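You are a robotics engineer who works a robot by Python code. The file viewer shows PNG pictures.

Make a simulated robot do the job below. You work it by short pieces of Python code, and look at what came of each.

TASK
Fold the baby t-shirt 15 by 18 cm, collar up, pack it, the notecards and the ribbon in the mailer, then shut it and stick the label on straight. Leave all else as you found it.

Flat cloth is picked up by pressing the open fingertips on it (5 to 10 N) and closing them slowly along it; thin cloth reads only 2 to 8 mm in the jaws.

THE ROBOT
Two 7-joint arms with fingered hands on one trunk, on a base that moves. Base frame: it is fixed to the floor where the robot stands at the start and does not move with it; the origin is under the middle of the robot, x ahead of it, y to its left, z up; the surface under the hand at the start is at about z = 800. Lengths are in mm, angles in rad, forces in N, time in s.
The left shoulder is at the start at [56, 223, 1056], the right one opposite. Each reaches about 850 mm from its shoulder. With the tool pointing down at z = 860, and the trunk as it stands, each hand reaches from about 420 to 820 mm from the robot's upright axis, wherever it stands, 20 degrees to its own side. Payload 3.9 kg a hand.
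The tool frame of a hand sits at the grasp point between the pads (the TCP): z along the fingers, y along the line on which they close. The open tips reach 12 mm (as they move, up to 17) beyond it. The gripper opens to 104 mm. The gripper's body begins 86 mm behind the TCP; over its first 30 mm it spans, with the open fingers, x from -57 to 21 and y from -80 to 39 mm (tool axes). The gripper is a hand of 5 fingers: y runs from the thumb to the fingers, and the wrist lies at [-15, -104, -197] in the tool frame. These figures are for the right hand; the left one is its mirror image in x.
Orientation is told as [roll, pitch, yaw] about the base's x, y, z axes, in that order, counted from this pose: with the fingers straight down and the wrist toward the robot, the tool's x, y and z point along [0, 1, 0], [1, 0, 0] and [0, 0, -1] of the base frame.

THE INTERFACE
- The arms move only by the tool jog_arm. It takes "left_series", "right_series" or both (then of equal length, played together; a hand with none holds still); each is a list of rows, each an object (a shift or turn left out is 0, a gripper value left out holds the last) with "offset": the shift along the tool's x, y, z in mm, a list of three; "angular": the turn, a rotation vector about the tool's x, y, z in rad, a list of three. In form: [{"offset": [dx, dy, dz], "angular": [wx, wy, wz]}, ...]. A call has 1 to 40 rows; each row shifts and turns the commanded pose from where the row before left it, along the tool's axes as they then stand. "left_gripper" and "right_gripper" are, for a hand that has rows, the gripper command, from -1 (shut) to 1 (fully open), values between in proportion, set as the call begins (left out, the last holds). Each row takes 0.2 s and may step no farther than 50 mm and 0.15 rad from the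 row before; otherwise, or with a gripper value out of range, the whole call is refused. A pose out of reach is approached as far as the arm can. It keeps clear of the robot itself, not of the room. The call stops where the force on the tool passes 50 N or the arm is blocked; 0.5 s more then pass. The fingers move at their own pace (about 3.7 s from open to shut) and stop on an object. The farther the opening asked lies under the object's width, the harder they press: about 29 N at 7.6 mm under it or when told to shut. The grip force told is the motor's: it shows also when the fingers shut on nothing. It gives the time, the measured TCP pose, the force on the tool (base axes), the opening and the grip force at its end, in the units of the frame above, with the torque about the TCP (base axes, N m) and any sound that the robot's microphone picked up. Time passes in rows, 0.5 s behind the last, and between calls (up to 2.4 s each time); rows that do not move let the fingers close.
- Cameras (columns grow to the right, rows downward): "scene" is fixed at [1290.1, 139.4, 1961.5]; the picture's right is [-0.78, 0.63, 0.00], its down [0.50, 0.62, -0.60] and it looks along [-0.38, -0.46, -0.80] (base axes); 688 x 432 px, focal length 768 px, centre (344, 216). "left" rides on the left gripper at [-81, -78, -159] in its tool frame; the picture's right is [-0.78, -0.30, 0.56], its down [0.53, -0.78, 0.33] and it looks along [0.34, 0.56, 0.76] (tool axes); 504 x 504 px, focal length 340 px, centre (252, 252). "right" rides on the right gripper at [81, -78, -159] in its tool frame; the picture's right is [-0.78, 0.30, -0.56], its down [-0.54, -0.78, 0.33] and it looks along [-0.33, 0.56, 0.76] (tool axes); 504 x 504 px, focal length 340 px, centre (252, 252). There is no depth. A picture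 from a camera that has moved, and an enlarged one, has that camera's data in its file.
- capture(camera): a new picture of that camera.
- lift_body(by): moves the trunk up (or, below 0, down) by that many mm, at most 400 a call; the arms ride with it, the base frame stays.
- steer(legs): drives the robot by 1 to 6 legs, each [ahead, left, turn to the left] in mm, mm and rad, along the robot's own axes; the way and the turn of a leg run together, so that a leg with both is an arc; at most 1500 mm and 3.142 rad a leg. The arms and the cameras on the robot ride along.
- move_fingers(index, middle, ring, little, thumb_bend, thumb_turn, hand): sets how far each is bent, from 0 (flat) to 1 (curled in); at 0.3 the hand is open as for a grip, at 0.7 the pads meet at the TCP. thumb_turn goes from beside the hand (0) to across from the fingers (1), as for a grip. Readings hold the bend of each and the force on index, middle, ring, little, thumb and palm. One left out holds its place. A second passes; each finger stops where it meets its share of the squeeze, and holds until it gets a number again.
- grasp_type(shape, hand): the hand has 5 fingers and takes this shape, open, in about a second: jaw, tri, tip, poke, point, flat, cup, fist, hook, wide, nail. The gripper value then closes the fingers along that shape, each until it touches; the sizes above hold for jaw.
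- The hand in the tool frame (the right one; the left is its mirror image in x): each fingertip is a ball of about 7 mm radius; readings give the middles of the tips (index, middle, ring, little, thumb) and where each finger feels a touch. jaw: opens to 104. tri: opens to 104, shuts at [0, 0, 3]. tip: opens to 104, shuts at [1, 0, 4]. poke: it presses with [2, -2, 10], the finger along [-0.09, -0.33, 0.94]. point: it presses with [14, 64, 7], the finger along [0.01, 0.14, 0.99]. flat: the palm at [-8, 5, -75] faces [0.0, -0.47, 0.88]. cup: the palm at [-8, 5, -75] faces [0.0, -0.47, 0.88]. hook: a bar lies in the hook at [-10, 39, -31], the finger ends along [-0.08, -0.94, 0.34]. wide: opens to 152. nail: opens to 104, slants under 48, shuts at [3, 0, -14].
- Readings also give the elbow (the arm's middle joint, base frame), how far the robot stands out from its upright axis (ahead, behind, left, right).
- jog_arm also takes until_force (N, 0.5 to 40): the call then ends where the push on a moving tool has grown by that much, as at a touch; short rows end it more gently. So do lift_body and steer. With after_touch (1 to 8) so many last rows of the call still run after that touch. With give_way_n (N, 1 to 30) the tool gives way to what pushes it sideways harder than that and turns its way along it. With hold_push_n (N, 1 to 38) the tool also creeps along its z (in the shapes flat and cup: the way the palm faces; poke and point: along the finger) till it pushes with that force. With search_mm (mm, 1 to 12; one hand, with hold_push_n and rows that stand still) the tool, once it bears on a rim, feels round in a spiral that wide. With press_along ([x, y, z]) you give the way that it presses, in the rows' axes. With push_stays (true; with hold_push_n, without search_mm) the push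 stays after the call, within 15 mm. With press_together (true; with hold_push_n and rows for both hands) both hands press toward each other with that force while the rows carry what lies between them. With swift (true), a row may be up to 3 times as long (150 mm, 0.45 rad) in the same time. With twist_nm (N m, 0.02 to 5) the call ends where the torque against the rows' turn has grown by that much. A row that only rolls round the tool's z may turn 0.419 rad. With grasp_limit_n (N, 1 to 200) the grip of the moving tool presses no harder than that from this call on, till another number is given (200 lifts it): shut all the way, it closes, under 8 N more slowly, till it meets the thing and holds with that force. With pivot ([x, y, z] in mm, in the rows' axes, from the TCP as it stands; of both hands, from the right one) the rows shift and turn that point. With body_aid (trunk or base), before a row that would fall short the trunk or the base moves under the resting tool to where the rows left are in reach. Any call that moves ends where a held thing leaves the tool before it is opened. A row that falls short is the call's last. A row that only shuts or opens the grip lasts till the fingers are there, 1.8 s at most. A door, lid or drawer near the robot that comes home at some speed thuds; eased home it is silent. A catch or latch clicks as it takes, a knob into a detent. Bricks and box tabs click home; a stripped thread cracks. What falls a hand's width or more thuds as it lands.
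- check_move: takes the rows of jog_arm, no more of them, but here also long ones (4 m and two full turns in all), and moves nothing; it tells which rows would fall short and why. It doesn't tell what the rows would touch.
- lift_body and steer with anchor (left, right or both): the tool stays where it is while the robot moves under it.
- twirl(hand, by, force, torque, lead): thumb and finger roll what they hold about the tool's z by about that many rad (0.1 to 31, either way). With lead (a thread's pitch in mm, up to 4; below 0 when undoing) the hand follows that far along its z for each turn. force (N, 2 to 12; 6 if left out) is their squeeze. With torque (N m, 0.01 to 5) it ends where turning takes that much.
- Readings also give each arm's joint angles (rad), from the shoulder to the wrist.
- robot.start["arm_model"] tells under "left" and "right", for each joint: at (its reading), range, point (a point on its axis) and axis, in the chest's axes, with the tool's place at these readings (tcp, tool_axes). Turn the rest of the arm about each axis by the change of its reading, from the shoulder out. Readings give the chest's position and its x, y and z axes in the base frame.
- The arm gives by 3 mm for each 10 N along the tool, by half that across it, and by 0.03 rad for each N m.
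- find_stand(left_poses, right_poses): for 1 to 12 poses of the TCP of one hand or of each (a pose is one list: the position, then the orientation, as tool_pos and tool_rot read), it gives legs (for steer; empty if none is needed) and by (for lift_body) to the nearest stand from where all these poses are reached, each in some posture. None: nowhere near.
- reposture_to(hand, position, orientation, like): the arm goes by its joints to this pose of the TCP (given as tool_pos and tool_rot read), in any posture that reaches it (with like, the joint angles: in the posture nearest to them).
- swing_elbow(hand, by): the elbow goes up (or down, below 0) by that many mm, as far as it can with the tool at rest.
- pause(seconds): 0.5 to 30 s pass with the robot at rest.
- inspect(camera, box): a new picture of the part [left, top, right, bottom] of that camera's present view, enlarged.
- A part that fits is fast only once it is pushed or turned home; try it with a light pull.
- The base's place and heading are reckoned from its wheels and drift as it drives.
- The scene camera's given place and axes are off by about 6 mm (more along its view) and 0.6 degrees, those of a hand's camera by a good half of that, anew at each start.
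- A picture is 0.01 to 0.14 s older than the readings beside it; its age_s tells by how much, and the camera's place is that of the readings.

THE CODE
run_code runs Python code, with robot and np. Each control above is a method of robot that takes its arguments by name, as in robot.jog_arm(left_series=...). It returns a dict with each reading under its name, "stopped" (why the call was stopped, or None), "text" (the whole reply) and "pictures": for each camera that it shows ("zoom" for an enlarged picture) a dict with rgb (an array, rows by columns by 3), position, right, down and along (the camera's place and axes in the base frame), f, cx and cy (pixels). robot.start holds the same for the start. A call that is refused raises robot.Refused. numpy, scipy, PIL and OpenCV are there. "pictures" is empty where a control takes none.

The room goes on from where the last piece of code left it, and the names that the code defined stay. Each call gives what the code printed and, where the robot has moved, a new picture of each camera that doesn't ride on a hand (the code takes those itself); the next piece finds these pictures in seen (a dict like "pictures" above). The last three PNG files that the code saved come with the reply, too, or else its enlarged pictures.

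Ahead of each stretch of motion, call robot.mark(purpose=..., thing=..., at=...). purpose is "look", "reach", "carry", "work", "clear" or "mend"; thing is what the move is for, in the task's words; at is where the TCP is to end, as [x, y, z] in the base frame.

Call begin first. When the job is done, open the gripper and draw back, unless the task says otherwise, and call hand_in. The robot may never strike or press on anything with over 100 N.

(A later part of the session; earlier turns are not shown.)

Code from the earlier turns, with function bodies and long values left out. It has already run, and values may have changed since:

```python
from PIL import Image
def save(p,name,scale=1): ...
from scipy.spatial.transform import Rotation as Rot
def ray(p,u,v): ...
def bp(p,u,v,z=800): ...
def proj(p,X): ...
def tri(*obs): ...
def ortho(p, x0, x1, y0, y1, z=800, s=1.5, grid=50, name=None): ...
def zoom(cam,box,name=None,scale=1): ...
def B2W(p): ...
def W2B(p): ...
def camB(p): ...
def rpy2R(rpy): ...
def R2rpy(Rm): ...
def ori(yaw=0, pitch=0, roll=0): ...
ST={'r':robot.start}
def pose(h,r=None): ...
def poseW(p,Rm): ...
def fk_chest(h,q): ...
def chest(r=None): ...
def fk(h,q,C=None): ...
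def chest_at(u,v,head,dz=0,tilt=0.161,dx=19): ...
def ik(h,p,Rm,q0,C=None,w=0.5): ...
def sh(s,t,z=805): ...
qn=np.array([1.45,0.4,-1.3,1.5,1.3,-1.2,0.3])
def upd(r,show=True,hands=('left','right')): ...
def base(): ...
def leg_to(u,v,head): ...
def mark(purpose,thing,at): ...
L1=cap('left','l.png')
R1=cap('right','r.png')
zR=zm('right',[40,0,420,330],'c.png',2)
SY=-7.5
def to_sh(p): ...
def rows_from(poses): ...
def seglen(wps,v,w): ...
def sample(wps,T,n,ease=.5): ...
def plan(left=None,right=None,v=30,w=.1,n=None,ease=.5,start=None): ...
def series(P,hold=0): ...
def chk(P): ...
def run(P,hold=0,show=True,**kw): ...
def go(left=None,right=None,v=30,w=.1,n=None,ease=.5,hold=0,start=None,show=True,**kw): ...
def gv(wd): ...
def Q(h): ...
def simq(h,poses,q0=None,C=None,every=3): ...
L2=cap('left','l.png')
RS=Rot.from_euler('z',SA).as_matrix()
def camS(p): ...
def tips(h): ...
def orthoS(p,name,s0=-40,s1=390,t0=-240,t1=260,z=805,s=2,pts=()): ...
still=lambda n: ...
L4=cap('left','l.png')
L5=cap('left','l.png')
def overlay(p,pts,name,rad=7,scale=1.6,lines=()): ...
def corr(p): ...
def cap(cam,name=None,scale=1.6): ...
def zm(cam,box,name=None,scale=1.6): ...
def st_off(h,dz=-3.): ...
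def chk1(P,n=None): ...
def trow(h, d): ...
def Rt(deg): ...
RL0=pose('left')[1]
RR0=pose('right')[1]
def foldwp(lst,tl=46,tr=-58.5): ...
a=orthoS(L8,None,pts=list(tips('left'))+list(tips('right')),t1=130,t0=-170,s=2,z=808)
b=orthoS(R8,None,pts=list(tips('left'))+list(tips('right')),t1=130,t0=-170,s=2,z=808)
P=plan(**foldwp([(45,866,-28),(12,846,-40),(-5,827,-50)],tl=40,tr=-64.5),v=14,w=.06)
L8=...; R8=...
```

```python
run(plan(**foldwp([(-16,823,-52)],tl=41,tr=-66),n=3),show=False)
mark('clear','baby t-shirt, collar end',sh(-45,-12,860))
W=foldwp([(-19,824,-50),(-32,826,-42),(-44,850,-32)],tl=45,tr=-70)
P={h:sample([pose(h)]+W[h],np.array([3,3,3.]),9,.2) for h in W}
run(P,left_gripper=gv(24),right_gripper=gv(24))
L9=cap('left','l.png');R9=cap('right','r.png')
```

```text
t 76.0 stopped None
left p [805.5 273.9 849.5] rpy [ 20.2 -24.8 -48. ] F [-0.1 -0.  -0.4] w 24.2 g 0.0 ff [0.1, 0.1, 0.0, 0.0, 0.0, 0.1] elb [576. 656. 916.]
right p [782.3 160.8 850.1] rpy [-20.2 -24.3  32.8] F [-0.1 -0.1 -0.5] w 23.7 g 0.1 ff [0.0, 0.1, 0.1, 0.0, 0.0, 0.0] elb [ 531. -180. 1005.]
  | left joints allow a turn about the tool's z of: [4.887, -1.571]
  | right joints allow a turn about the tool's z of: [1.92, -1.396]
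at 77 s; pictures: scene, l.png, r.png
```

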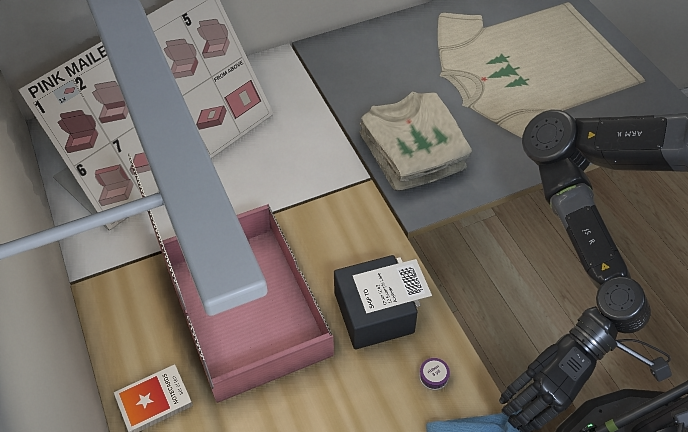

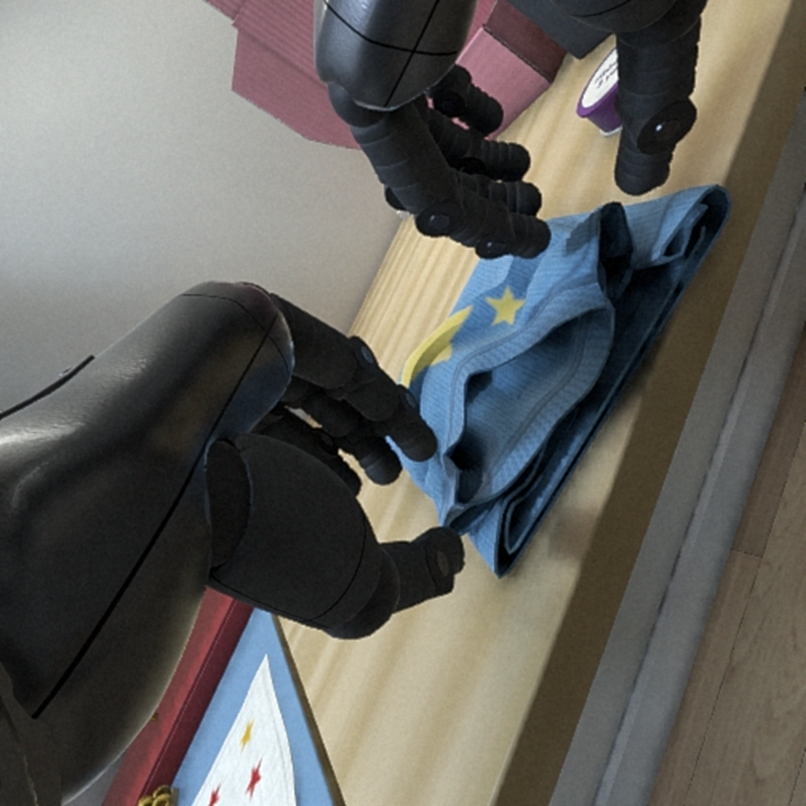

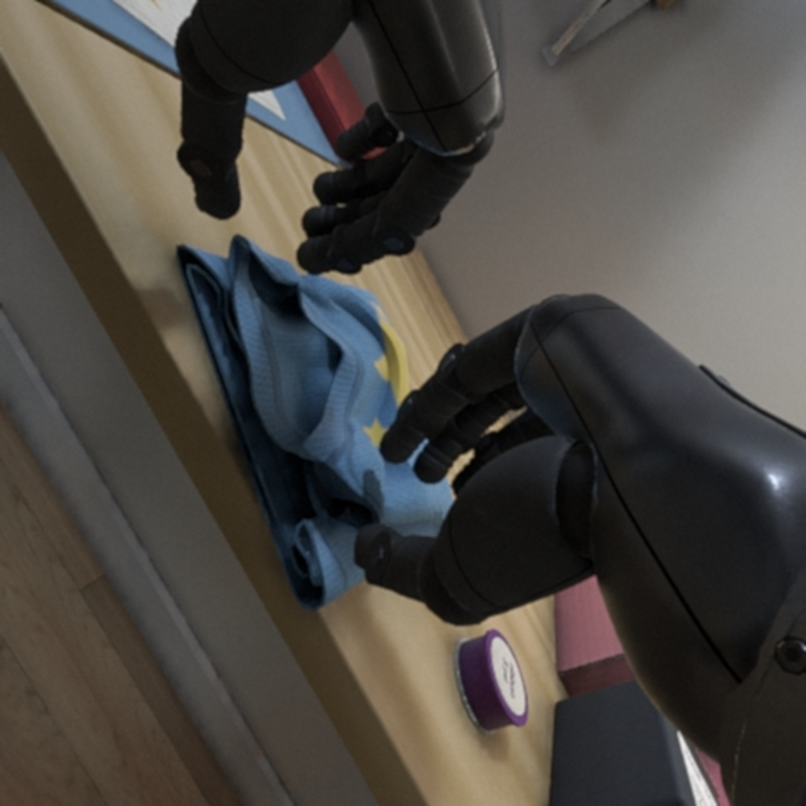

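```python
mark('reach','baby t-shirt, folded',sh(50,80,910))
P=plan(left=[(sh(-30,55,885),ori(SY-30,-12)),(sh(45,85,915),ori(SY-12))],right=[(sh(-40,-95,885),ori(SY+30,-12)),(sh(30,-150,915),ori(SY+12))],v=25,w=.1)
print(min(np.linalg.norm((a[0]+a[1]@np.array([-81,-78,-159]))-(b[0]+b[1]@np.array([81,-78,-159]))) for a,b in zip(P['left'],P['right'])))
if chk1(P):
    run(P)
    L9=cap('left','l.png');R9=cap('right','r.png')
    a=orthoS(L9,None,s0=-90,s1=200,t1=110,t0=-130,s=3,z=810)
    b=orthoS(R9,None,s0=-90,s1=200,t1=110,t0=-130,s=3,z=810)
    Image.fromarray(np.hstack([a,b])).save('a.png')
```

```text
73.44242844916445
check: every row is in reach
t 78.7 stopped None
left p [894.7 302.  915. ] rpy [ -0.2   0.  -19.3] F [ 0.1 -0.2 -0.3] w 24.2 g 0.1 ff [0.0, 0.1, 0.0, 0.0, 0.0, 0.1] elb [679. 596. 980.]
right p [849.3  70.9 915.3] rpy [0.1 0.1 5. ] F [ 0.3  0.3 -0.5] w 24.0 g 0.0 ff [0.1, 0.0, 0.0, 0.0, 0.1, 0.0] elb [ 565. -195. 1094.]
  | left joints allow a turn about the tool's z of: [3.316, -0.698]
  | right joints allow a turn about the tool's z of: [2.269, -3.491]
at 79 s; pictures: scene, l.png, r.png, a.png
```

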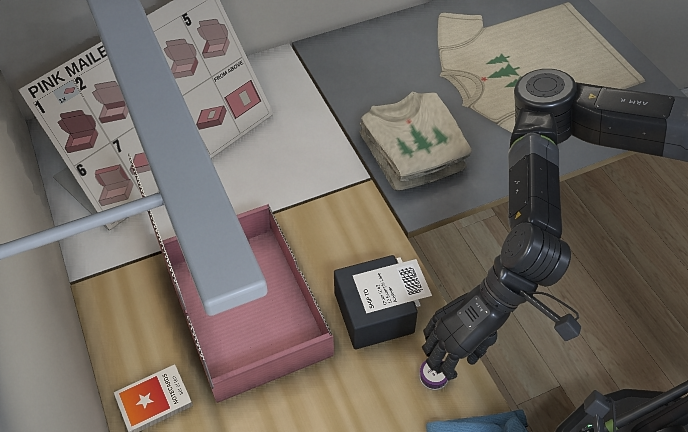

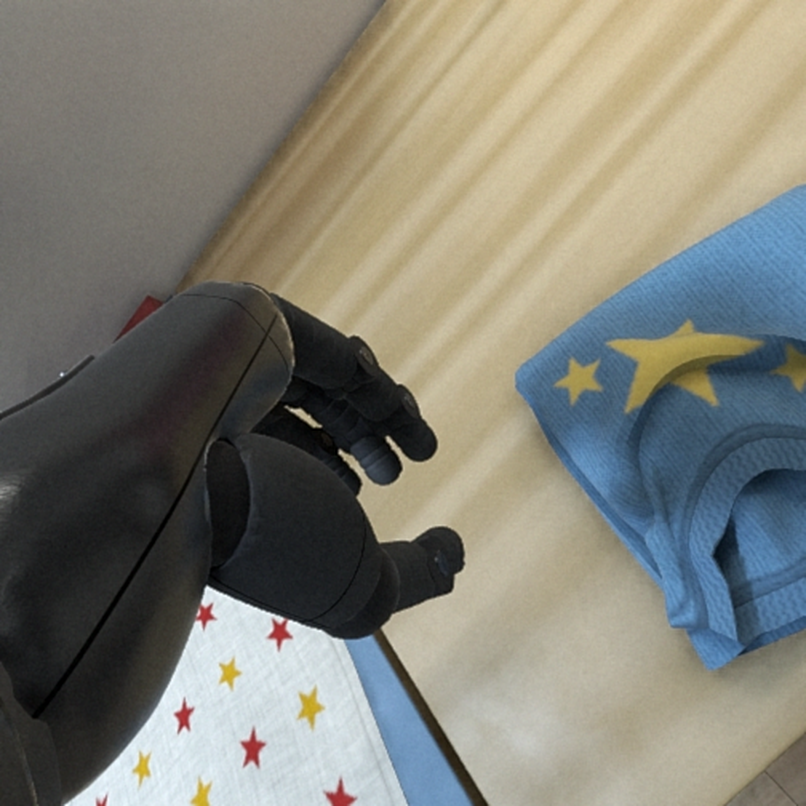

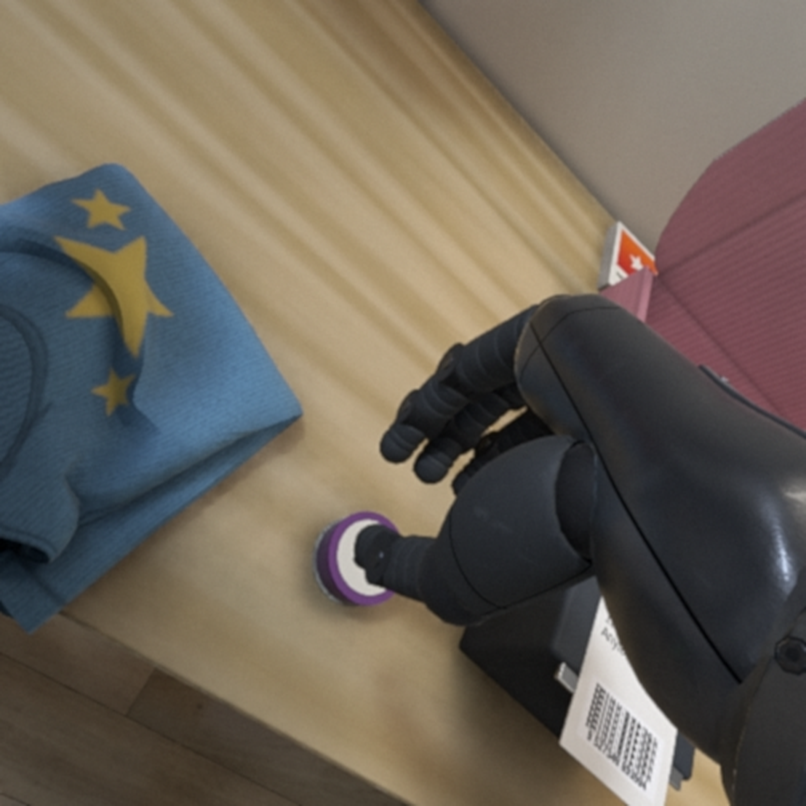

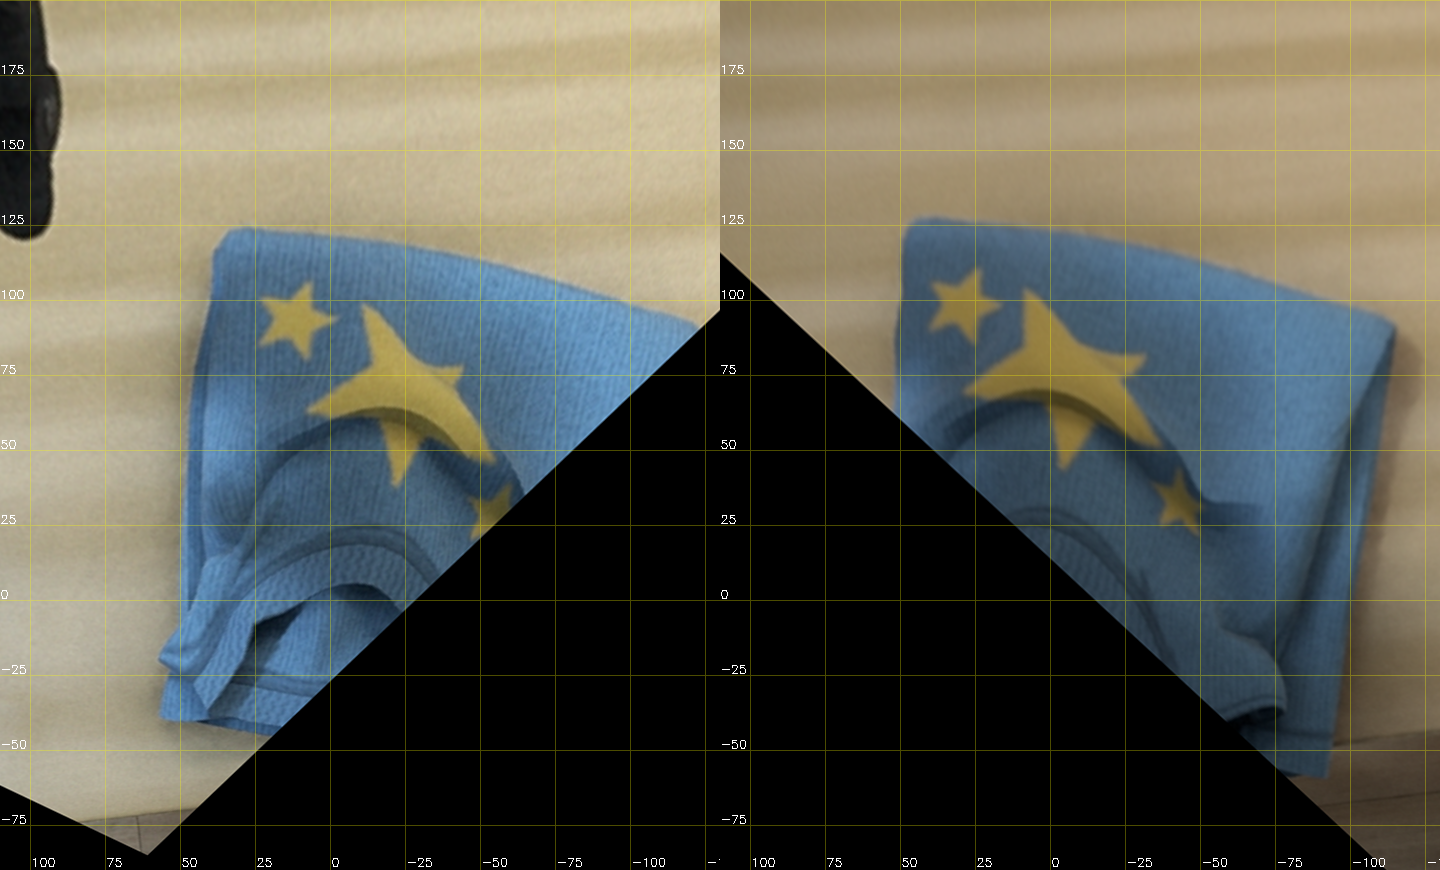

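```python
def T(a,pa,b,pb,sc=1.6):
    X,res=tri((a,pa[0]/sc,pa[1]/sc),(b,pb[0]/sc,pb[1]/sc)); return X,res
for nm,pa,pb in [('star small L',(578,380),(101,209)),('big star tip collar',(718,406),(67,317)),('big star tip L',(626,414),(55,237)),('big star tip far L',(606,343),(146,236)),('big star tip R',(764,343),(137,357)),('fold L corner',(517,378),(110,165))]:
    X,res=T(L9,pa,R9,pb); print(nm,to_sh(X).round(1),round(X[2],1),np.round(res,1))
zl=zm('left',[310,200,504,430],'l.png'); zr=zm('right',[0,200,200,410],'r.png')
S9=zm('scene',[410,370,540,432],'a.png',1.4)
```

```text
star small L [74.9 13.8] 846.3 [0.5 0.5]
big star tip collar [ 27.2 -15.9] 846.1 [1.3 1.3]
big star tip L [46.6 10.3] 851.5 [1.2 1.2]
big star tip far L [79.  -6.1] 848.1 [1.1 1.1]
big star tip R [ 34.1 -44.2] 846.6 [1.1 1.1]
fold L corner [102.6  33.6] 837.2 [0.3 0.3]
at 79 s; pictures: l.png, r.png, a.png
```

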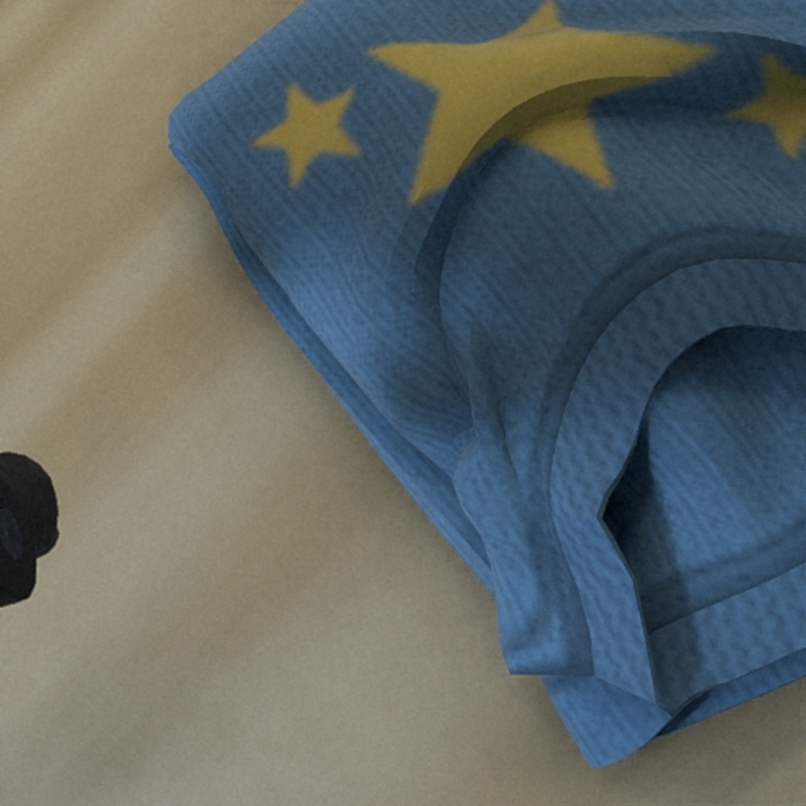

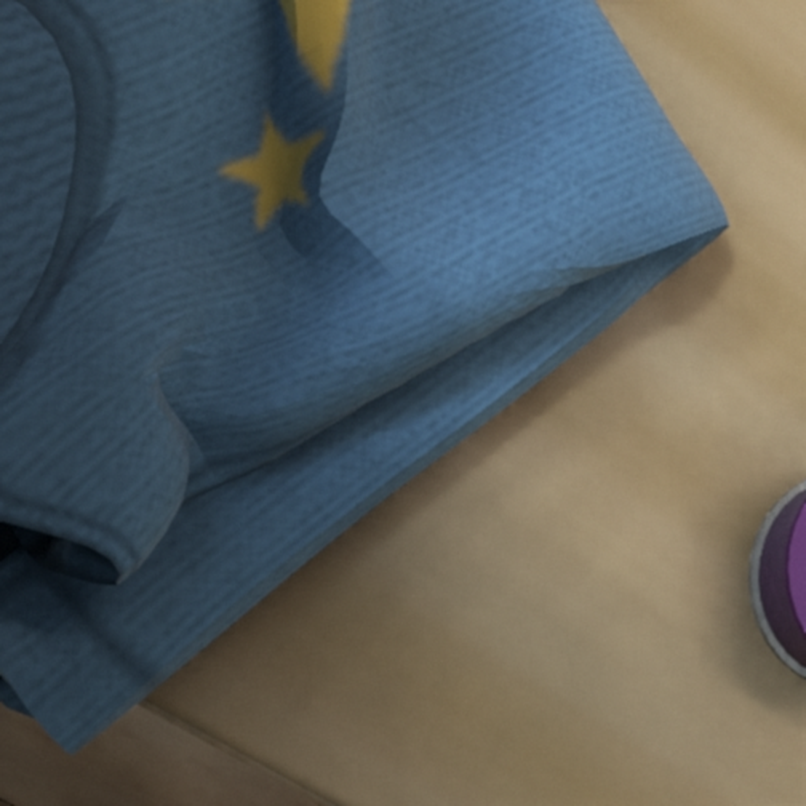

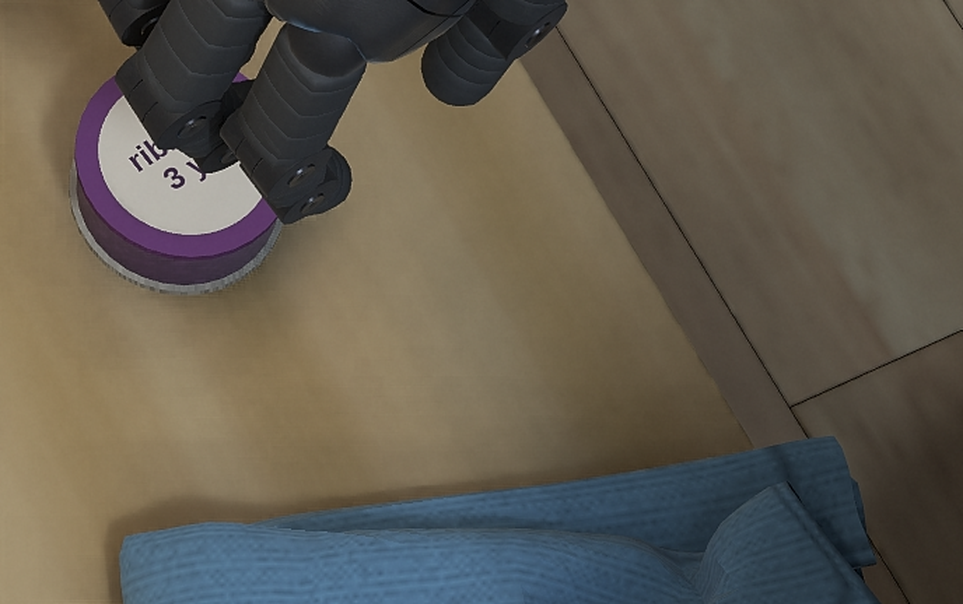

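```python
# mailer from the earlier right-hand picture + scene
zRc=corr(zR); R1c=corr(R1); L1c=corr(L1); L4c=corr(L4); L5c=corr(L5); L2c=corr(L2)
print('rim back-left', tri((zRc,372/2,184/2),(L1c,729/1.6,134/1.6),(L4c,131/1.6,292/1.6)))
print('rim front-left', tri((zRc,244/2,412/2),(L4c,322/1.6,72/1.6)))
print('foot front-left', bp(L4c,386/1.6,146/1.6,801))
print('foot back-left', bp(L2c,226/1.6,118/1.6,801), bp(L1c,737/1.6,195/1.6,801))
print('foot front-right', bp(zRc,616/2,703/2,801))
for z in (858,862,866): print(z,'rim BR',bp(zRc,720/2,441/2,z),'BL',bp(zRc,372/2,184/2,z),'FL',bp(zRc,244/2,412/2,z),'notch',bp(zRc,487/2,558/2,z))
print('floor inner BL',bp(zRc,346/2,270/2,804),'BR',bp(zRc,652/2,480/2,804))
print('cards',bp(L2c,181/1.6,96/1.6,819),bp(L2c,121/1.6,203/1.6,819),bp(L2c,198/1.6,140/1.6,801),bp(L2c,133/1.6,209/1.6,801))
print('fold right corner', to_sh(bp(S9,120/1.4,548/1.4,815)),'hem',to_sh(bp(S9,835/1.4,437/1.4,808)),'ribbon',to_sh(bp(S9,182/1.4,162/1.4,822)), to_sh(bp(corr(L5),0,0,822)))
zz=R9; print('ribbon R9',to_sh(bp(R9,366/1.6,556/1.6,822)))
for st in [(540,0,-25),(560,-20,-30),(580,-20,-35),(560,20,-40),(600,0,-30)]:
    C=chest_at(*st,dz=101,tilt=.05,dx=-13); print(st)
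    for p,Rm in [([1100,-265,830],ori(-88,-15)),([1100,-265,830],ori(-88,10)),([1100,-300,830],ori(-88,10)),([1100,-100,1020],ori(-88,-15)),([1290,-100,815],ori(-87,-15))]:
        q,e,er=ik('left',np.array(p,float),Rm,qn,C); print('  ',p,q,round(e,1),round(er,3),fk('left',q,C)[2][3].round(0))
```

```text
rim back-left (array([1199.38,  -78.13,  875.47]), [np.float64(1.5540565590395583), np.float64(3.2405398187600034), np.float64(2.7463272544372987)])
rim front-left (array([997.49, -74.46, 874.61]), [np.float64(1.4704217485781956), np.float64(1.4704217485782154)])
foot front-left [994.87 -80.08 801.  ]
foot back-left [1198.82  -80.88  801.  ] [1206.81  -83.17  801.  ]
foot front-right [1000.04 -364.65  801.  ]
858 rim BR [1218.4  -375.43  858.  ] BL [1222.24  -76.46  858.  ] FL [1012.33  -74.72  858.  ] notch [1008.75 -224.1   858.  ]
862 rim BR [1213.19 -372.46  862.  ] BL [1217.    -76.49  862.  ] FL [1009.18  -74.76  862.  ] notch [1005.64 -222.65  862.  ]
866 rim BR [1207.99 -369.5   866.  ] BL [1211.76  -76.51  866.  ] FL [1006.04  -74.8   866.  ] notch [1002.53 -221.2   866.  ]
floor inner BL [1203.18  -87.31  804.  ] BR [1200.14 -355.78  804.  ]
cards [1235.64 -145.92  819.  ] [1332.46  -70.58  819.  ] [1237.81  -91.21  801.  ] [1340.78  -87.11  801.  ]
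fold right corner [  85.56 -106.75] hem [-70.46 -89.16] ribbon [  44.26 -182.28] [  571.67 -1683.83]
ribbon R9 [  48.11 -186.26]
(540, 0, -25)
   [1100, -265, 830] [ 1.1   0.29 -1.1   1.02  1.53 -0.78 -0.72] 0.0 0.0 [ 946.  142. 1010.]
   [1100, -265, 830] [ 1.32  0.03 -1.28  0.66  1.42 -1.1  -0.58] 0.0 0.0 [ 941.   52. 1070.]
   [1100, -300, 830] [ 1.39 -0.25 -1.17  0.14  1.44 -1.07 -0.84] 0.5 0.002 [ 895.  -26. 1099.]
   [1100, -100, 1020] [ 1.26  0.8  -0.95  1.58  1.7  -1.09 -0.47] 0.0 0.0 [ 961.  298. 1086.]
   [1290, -100, 815] [ 1.28  0.24 -0.69  0.13  1.69 -1.06 -1.58] 23.1 0.116 [ 966.  122. 1069.]
(560, -20, -30)
   [1100, -265, 830] [ 1.06  0.53 -1.16  1.31  1.48 -0.7  -0.51] 0.0 0.0 [ 987.  164. 1012.]
   [1100, -265, 830] [ 1.29  0.32 -1.33  1.07  1.38 -1.08 -0.33] 0.0 0.0 [ 998.   84. 1061.]
   [1100, -300, 830] [ 1.3   0.19 -1.32  0.9   1.38 -1.08 -0.38] 0.0 0.0 [ 986.   43. 1065.]
   [1100, -100, 1020] [ 1.22  1.04 -0.96  1.77  1.75 -1.01 -0.41] 0.0 0.0 [ 980.  313. 1100.]
   [1290, -100, 815] [ 1.26  0.37 -0.72  0.13  1.77 -1.18 -1.6 ] 3.3 0.018 [1004.  105. 1067.]
(580, -20, -35)
   [1100, -265, 830] [ 1.06  0.69 -1.24  1.49  1.4  -0.61 -0.32] 0.0 0.0 [1028.  177. 1025.]
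   [1100, -265, 830] [ 1.27  0.48 -1.36  1.29  1.34 -1.06 -0.17] 0.0 0.0 [1039.   97. 1062.]
   [1100, -300, 830] [ 1.29  0.37 -1.36  1.14  1.34 -1.06 -0.2 ] 0.0 0.0 [1031.   60. 1063.]
   [1100, -100, 1020] [ 1.25  1.24 -1.05  1.93  1.79 -0.9  -0.34] 0.0 0.0 [1002.  330. 1125.]
   [1290, -100, 815] [ 1.    0.67 -0.73  0.73  1.82 -1.09 -1.29] 0.0 0.0 [1025.  179. 1019.]
(560, 20, -40)
   [1100, -265, 830] [ 1.06  0.69 -1.2   1.39  1.42 -0.61 -0.34] 0.0 0.0 [1024.  176. 1026.]
   [1100, -265, 830] [ 1.28  0.47 -1.33  1.15  1.36 -1.06 -0.22] 0.0 0.0 [1028.   94. 1064.]
   [1100, -300, 830] [ 1.3   0.35 -1.32  0.98  1.36 -1.06 -0.27] 0.0 0.0 [1015.   55. 1066.]
   [1100, -100, 1020] [ 1.27  1.24 -1.07  1.88  1.75 -0.88 -0.3 ] 0.0 0.0 [1011.  333. 1127.]
   [1290, -100, 815] [ 1.04  0.67 -0.71  0.61  1.82 -1.08 -1.33] 0.0 0.0 [1024.  176. 1027.]
(600, 0, -30)
   [1100, -265, 830] [ 1.09  0.52 -1.27  1.42  1.35 -0.63 -0.29] 0.0 0.0 [1031.  179. 1018.]
   [1100, -265, 830] [ 1.29  0.3  -1.38  1.17  1.33 -1.07 -0.18] 0.0 0.0 [1036.   97. 1061.]
   [1100, -300, 830] [ 1.3   0.17 -1.37  1.    1.33 -1.06 -0.23] 0.0 0.0 [1023.   58. 1063.]
   [1100, -100, 1020] [ 1.26  1.04 -1.03  1.91  1.66 -0.95 -0.24] 0.0 0.0 [1022.  332. 1105.]
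   [1290, -100, 815] [ 1.05  0.54 -0.79  0.71  1.77 -1.06 -1.26] 0.0 0.0 [1030.  191. 1017.]
at 79 s; pictures: none, as the robot has not moved
```

```python
mark('reach','baby t-shirt, top of the fold',sh(85,-37,827))
P=plan(left=[(sh(70,30,905),ori(SY-10)),(sh(85,-37,872),ori(SY-7))],right=[(sh(36,-215,935),ori(SY+45)),(sh(50,-250,930),ori(SY+80))],v=22,w=.1)
CL=np.array([-81,-78,-159.]);CR=np.array([81,-78,-159.])
def hand_pts(h,p,Rm,op=40):
    sx=1 if h=='right' else -1
    pts=[(0,0,0,10),(0,op/2+8,0,10),(-28,op/2+8,0,10),(0,-op/2-8,0,10),(5,op/2+20,-45,14),(-40,op/2+20,-50,14),(0,-op/2-25,-45,14),(0,25,-95,22),(-38,25,-95,22),(0,-58,-95,24),(-18,-10,-125,36),(-15,-50,-160,36),(-15,-104,-197,48),(81,-78,-159,24),(50,-95,-185,12)]
    return np.array([np.r_[p+Rm@np.array([sx*a,b,c]),r] for a,b,c,r in pts])
def gap(P):
    out=[]
    n=len(next(iter(P.values())))
    for i in range(n):
        a=hand_pts('left',*(P['left'][i] if 'left' in P else pose('left')));b=hand_pts('right',*(P['right'][i] if 'right' in P else pose('right')))
        out.append((np.linalg.norm(a[:,None,:3]-b[None,:,:3],axis=2)-a[:,None,3]-b[None,:,3]).min())
    return np.round(out)
print(gap(P))
if chk1(P) and gap(P).min()>10:
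    run(P,left_gripper=gv(34),right_gripper=gv(70))
    L10=cap('left','l.png');R10=cap('right','r.png')
    a=orthoS(L10,None,s0=-90,s1=200,t1=110,t0=-130,s=3,z=830,pts=tips('left'))
    b=orthoS(R10,None,s0=-90,s1=200,t1=110,t0=-130,s=3,z=830,pts=tips('left'))
    Image.fromarray(np.hstack([a,b])).save('a.png')
```

```text
[ 63.  73.  85. 100. 115. 130. 133. 125. 116. 107.  98.  90.  85.]
check: every row is in reach
t 82.1 stopped None
left p [918.  176.8 871.5] rpy [  0.4   0.  -14.8] F [ 0.1 -0.2 -0.4] w 33.1 g 0.0 ff [0.0, 0.1, 0.1, 0.0, 0.1, 0.0] elb [696. 481. 980.]
right p [855.8 -30.4 928.9] rpy [ 0.  -0.1 72.2] F [-0.2 -0.1 -0.3] w 70.1 g 0.1 ff [0.0, 0.0, 0.0, 0.0, 0.1, 0.0] elb [ 545. -212. 1105.]
  | left joints allow a turn about the tool's z of: [1.92, -1.222]
  | right joints allow a turn about the tool's z of: [3.665, -2.094]
at 82 s; pictures: scene, l.png, r.png, a.png
```

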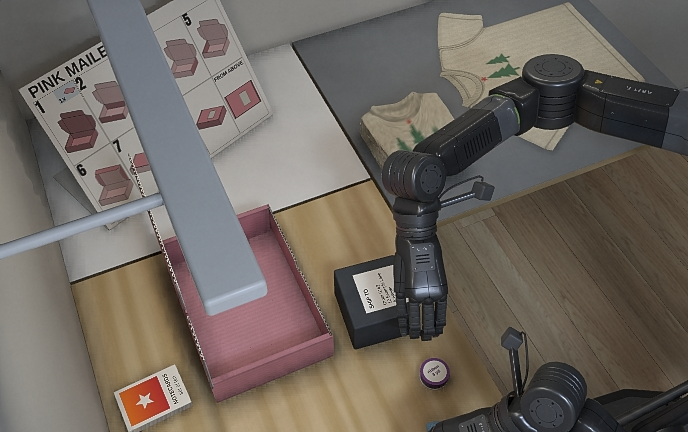

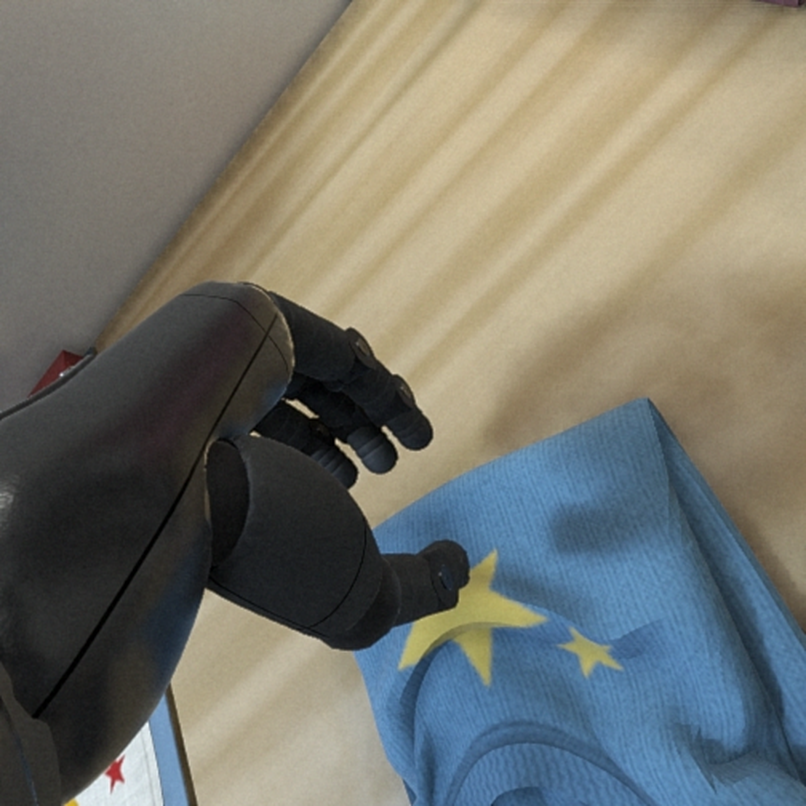

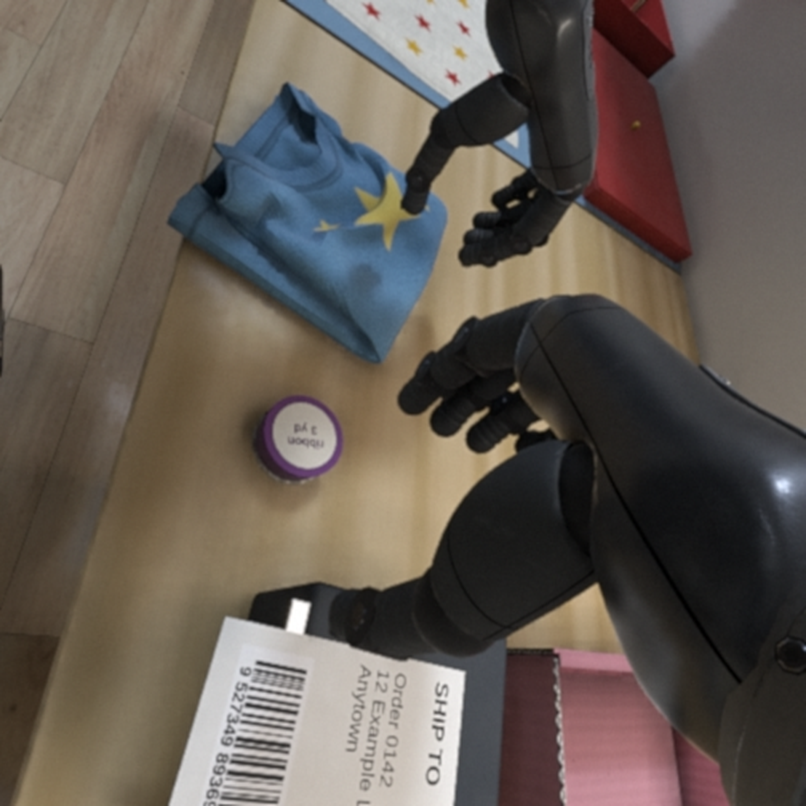

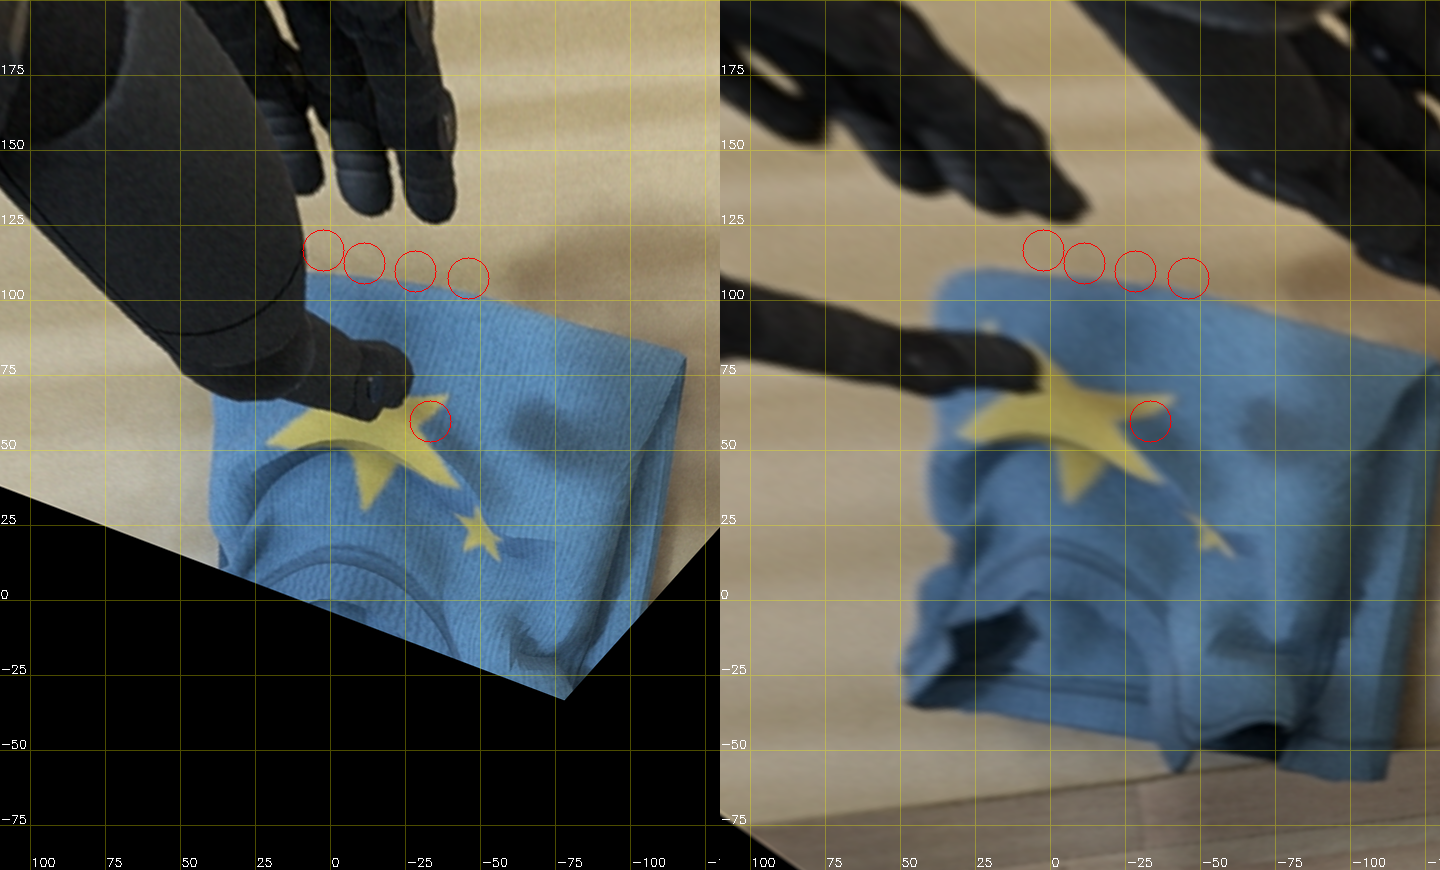

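```python
for nm,pa,pb in [('star tip far R',(497,549),(421,215)),('star tip R',(547,620),(389,250)),('star tip collar',(488,686),(354,187)),('star L',(399,671),(391,172)),('small',(590,653),(326,227)),('fold R corner',(646,398),(378,363))]:
    X,res=T(L10,pa,R10,pb); print(nm,to_sh(X).round(1),round(X[2],1),np.round(res,1))
zr=zm('right',[95,40,305,250],'r.png',2)
```

```text
star tip far R [ 54.9 -57.2] 881.7 [4.8 4.8]
star tip R [ 48.7 -50.1] 841.2 [14. 14.]
star tip collar [ 28.8 -14.7] 837.4 [0.2 0.2]
star L [48.8 12.6] 843.7 [0.9 0.9]
small [ 22.1 -48.9] 825.7 [0.1 0.1]
fold R corner [  86.6 -119.1] 813.9 [1.5 1.5]
at 82 s; pictures: r.png
```

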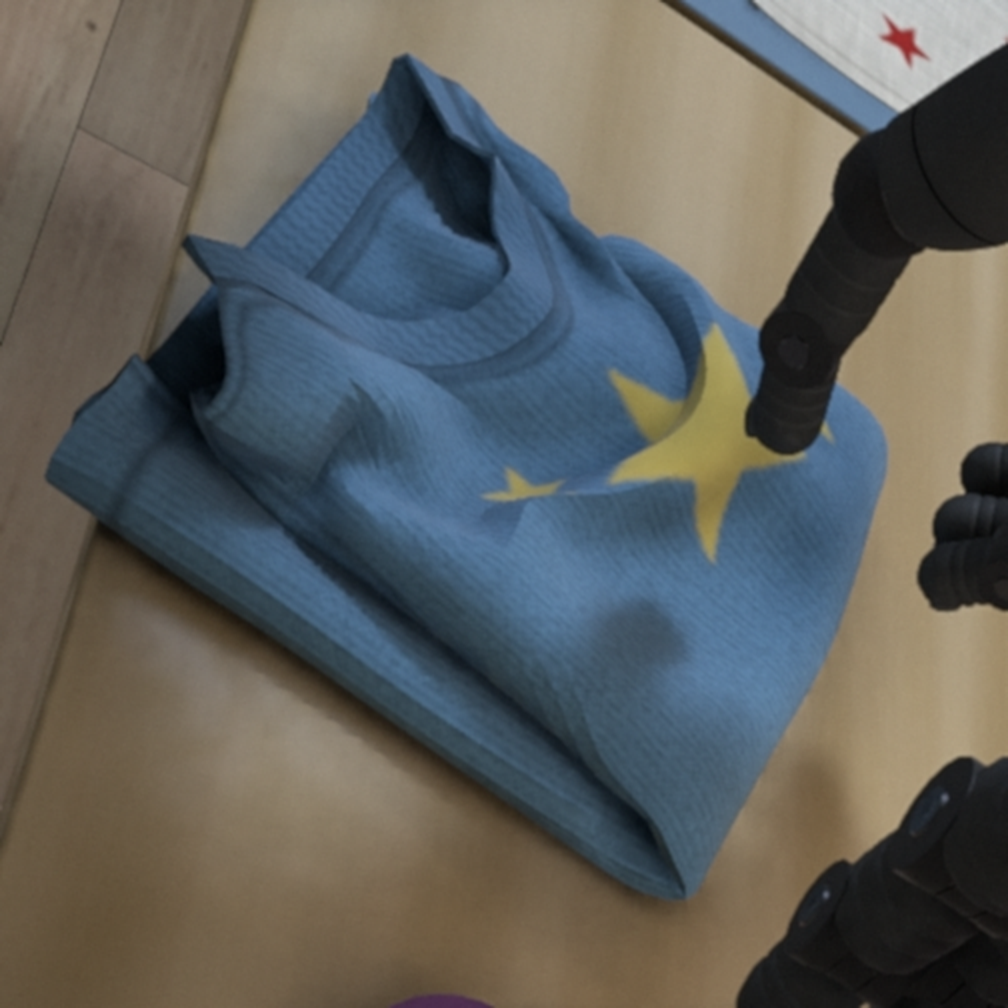

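```python
go(left=[(sh(87,-40,823),ori(SY-7))],n=5)
mark('work','baby t-shirt, pinch the top of the fold',sh(103,-42,823))
r=upd(robot.jog_arm(left_series=[{'offset':[0,2.6,0]}]*6+still(2),left_gripper=-1),hands=('left',))
print(ST['r']['left_fingertips'])
cap('left','l.png');zr=zm('right',[95,40,325,270],'r.png',2)
```

```text
t 83.5 stopped None
left p [919.5 173.1 822.6] rpy [ -0.1   0.3 -14.3] F [-0.2 -0.1  0.1] w 33.1 g 0.0 ff [0.0, 0.0, 0.0, 0.1, 0.1, 0.0] elb [682. 478. 962.]
  | left joints allow a turn about the tool's z of: [1.745, -1.222]
t 85.6 stopped None
left p [935.  168.7 822.4] rpy [ -0.1   0.2 -14.3] F [-0.   0.9  0. ] w 0.0 g 29.3 ff [0.0, 0.1, 0.1, 0.1, 0.0, 0.0] elb [687. 469. 968.]
  | left joints allow a turn about the tool's z of: [1.571, -1.047]
[[-7.1, 2.7, 3.8], [10.6, 2.4, 5.5], [28.2, 0.3, 1.1], [42.8, 1.4, -11.6], [-0.5, -7.7, 3.7]]
at 87 s; pictures: scene, l.png, r.png
```

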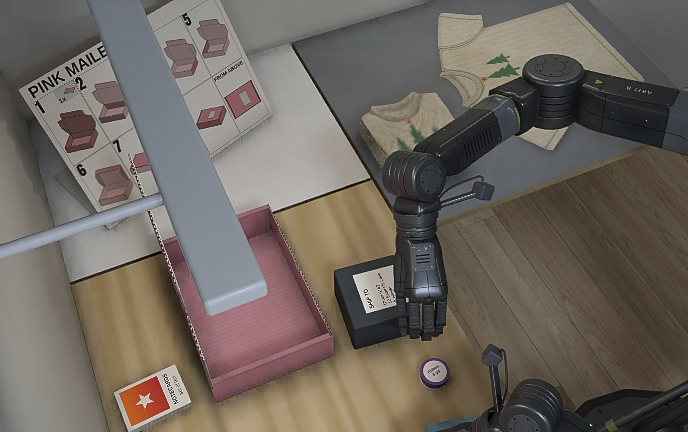

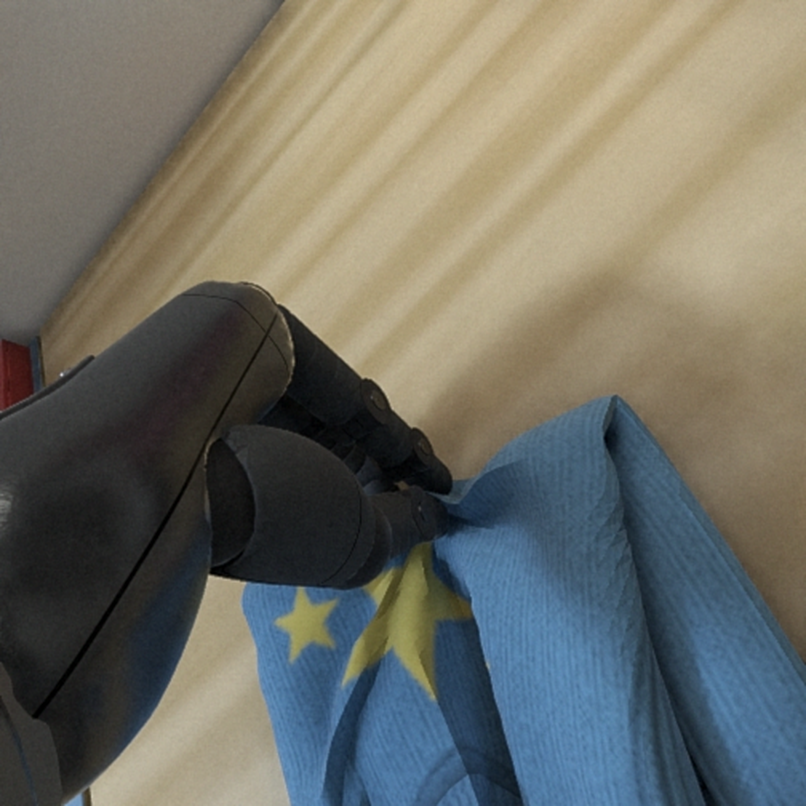

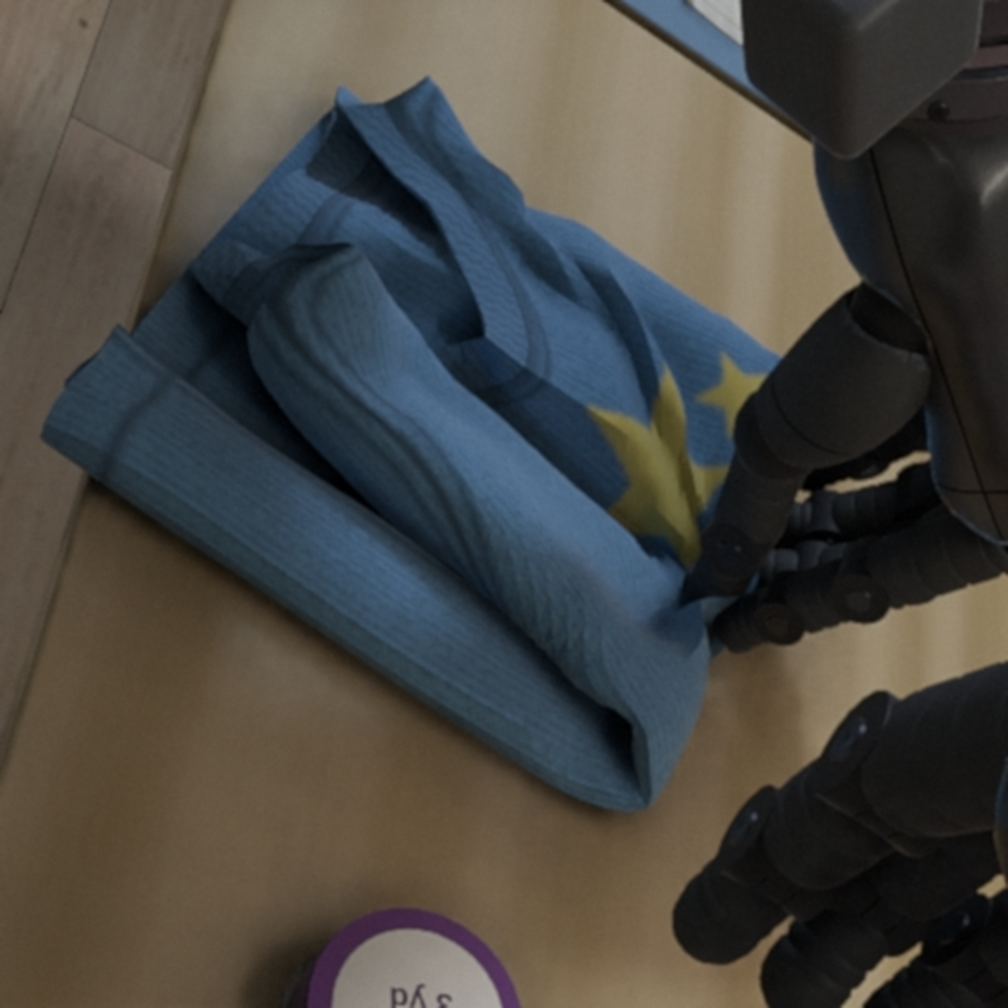

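```python
mark('mend','baby t-shirt, re-lay the last fold',sh(-30,50,870))
go(left=[(sh(88,-40,824),ori(SY-7))],n=5,ease=0,left_gripper=gv(34),show=False)
RLg=Rt(-15)@ori(SY-42); RRg=Rt(-15)@ori(SY+30)
P=plan(left=[(sh(86,-36,870),ori(SY-8)),(sh(30,25,895),ori(SY-28,-4)),(sh(-25,52,885),RLg)],right=[(sh(40,-235,930),ori(SY+75)),(sh(-10,-150,915),ori(SY+55,-4)),(sh(-42,-78,885),RRg)],v=22,w=.1)
print(gap(P))
if chk1(P) and gap(P).min()>10:
    run(P,right_gripper=gv(34))
    L11=cap('left','l.png');R11=cap('right','r.png')
    a=orthoS(L11,None,s0=-90,s1=200,t1=110,t0=-130,s=3,z=825,pts=list(tips('left'))+list(tips('right')))
    b=orthoS(R11,None,s0=-90,s1=200,t1=110,t0=-130,s=3,z=825,pts=list(tips('left'))+list(tips('right')))
    Image.fromarray(np.hstack([a,b])).save('a.png')
```

```text
[ 75.  75.  75.  72.  80.  93. 107. 101.  88.  76.  65.  55.  44.]
check: every row is in reach
t 92.1 stopped None
left p [820.6 279.7 885.5] rpy [  9.9 -11.1 -50.1] F [-0.1 -0.1 -0.2] w 35.2 g 0.1 ff [0.1, 0.1, 0.0, 0.0, 0.0, 0.0] elb [637. 652. 964.]
right p [787.3 152.4 884.5] rpy [ -7.8 -12.8  23.3] F [ 0.   0.3 -0.3] w 33.3 g 0.1 ff [0.0, 0.0, 0.0, 0.0, 0.1, 0.1] elb [ 553. -181. 1034.]
  | left joints allow a turn about the tool's z of: [3.84, -1.571]
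  | right joints allow a turn about the tool's z of: [0.873, -4.189]
at 92 s; pictures: scene, l.png, r.png, a.png
```

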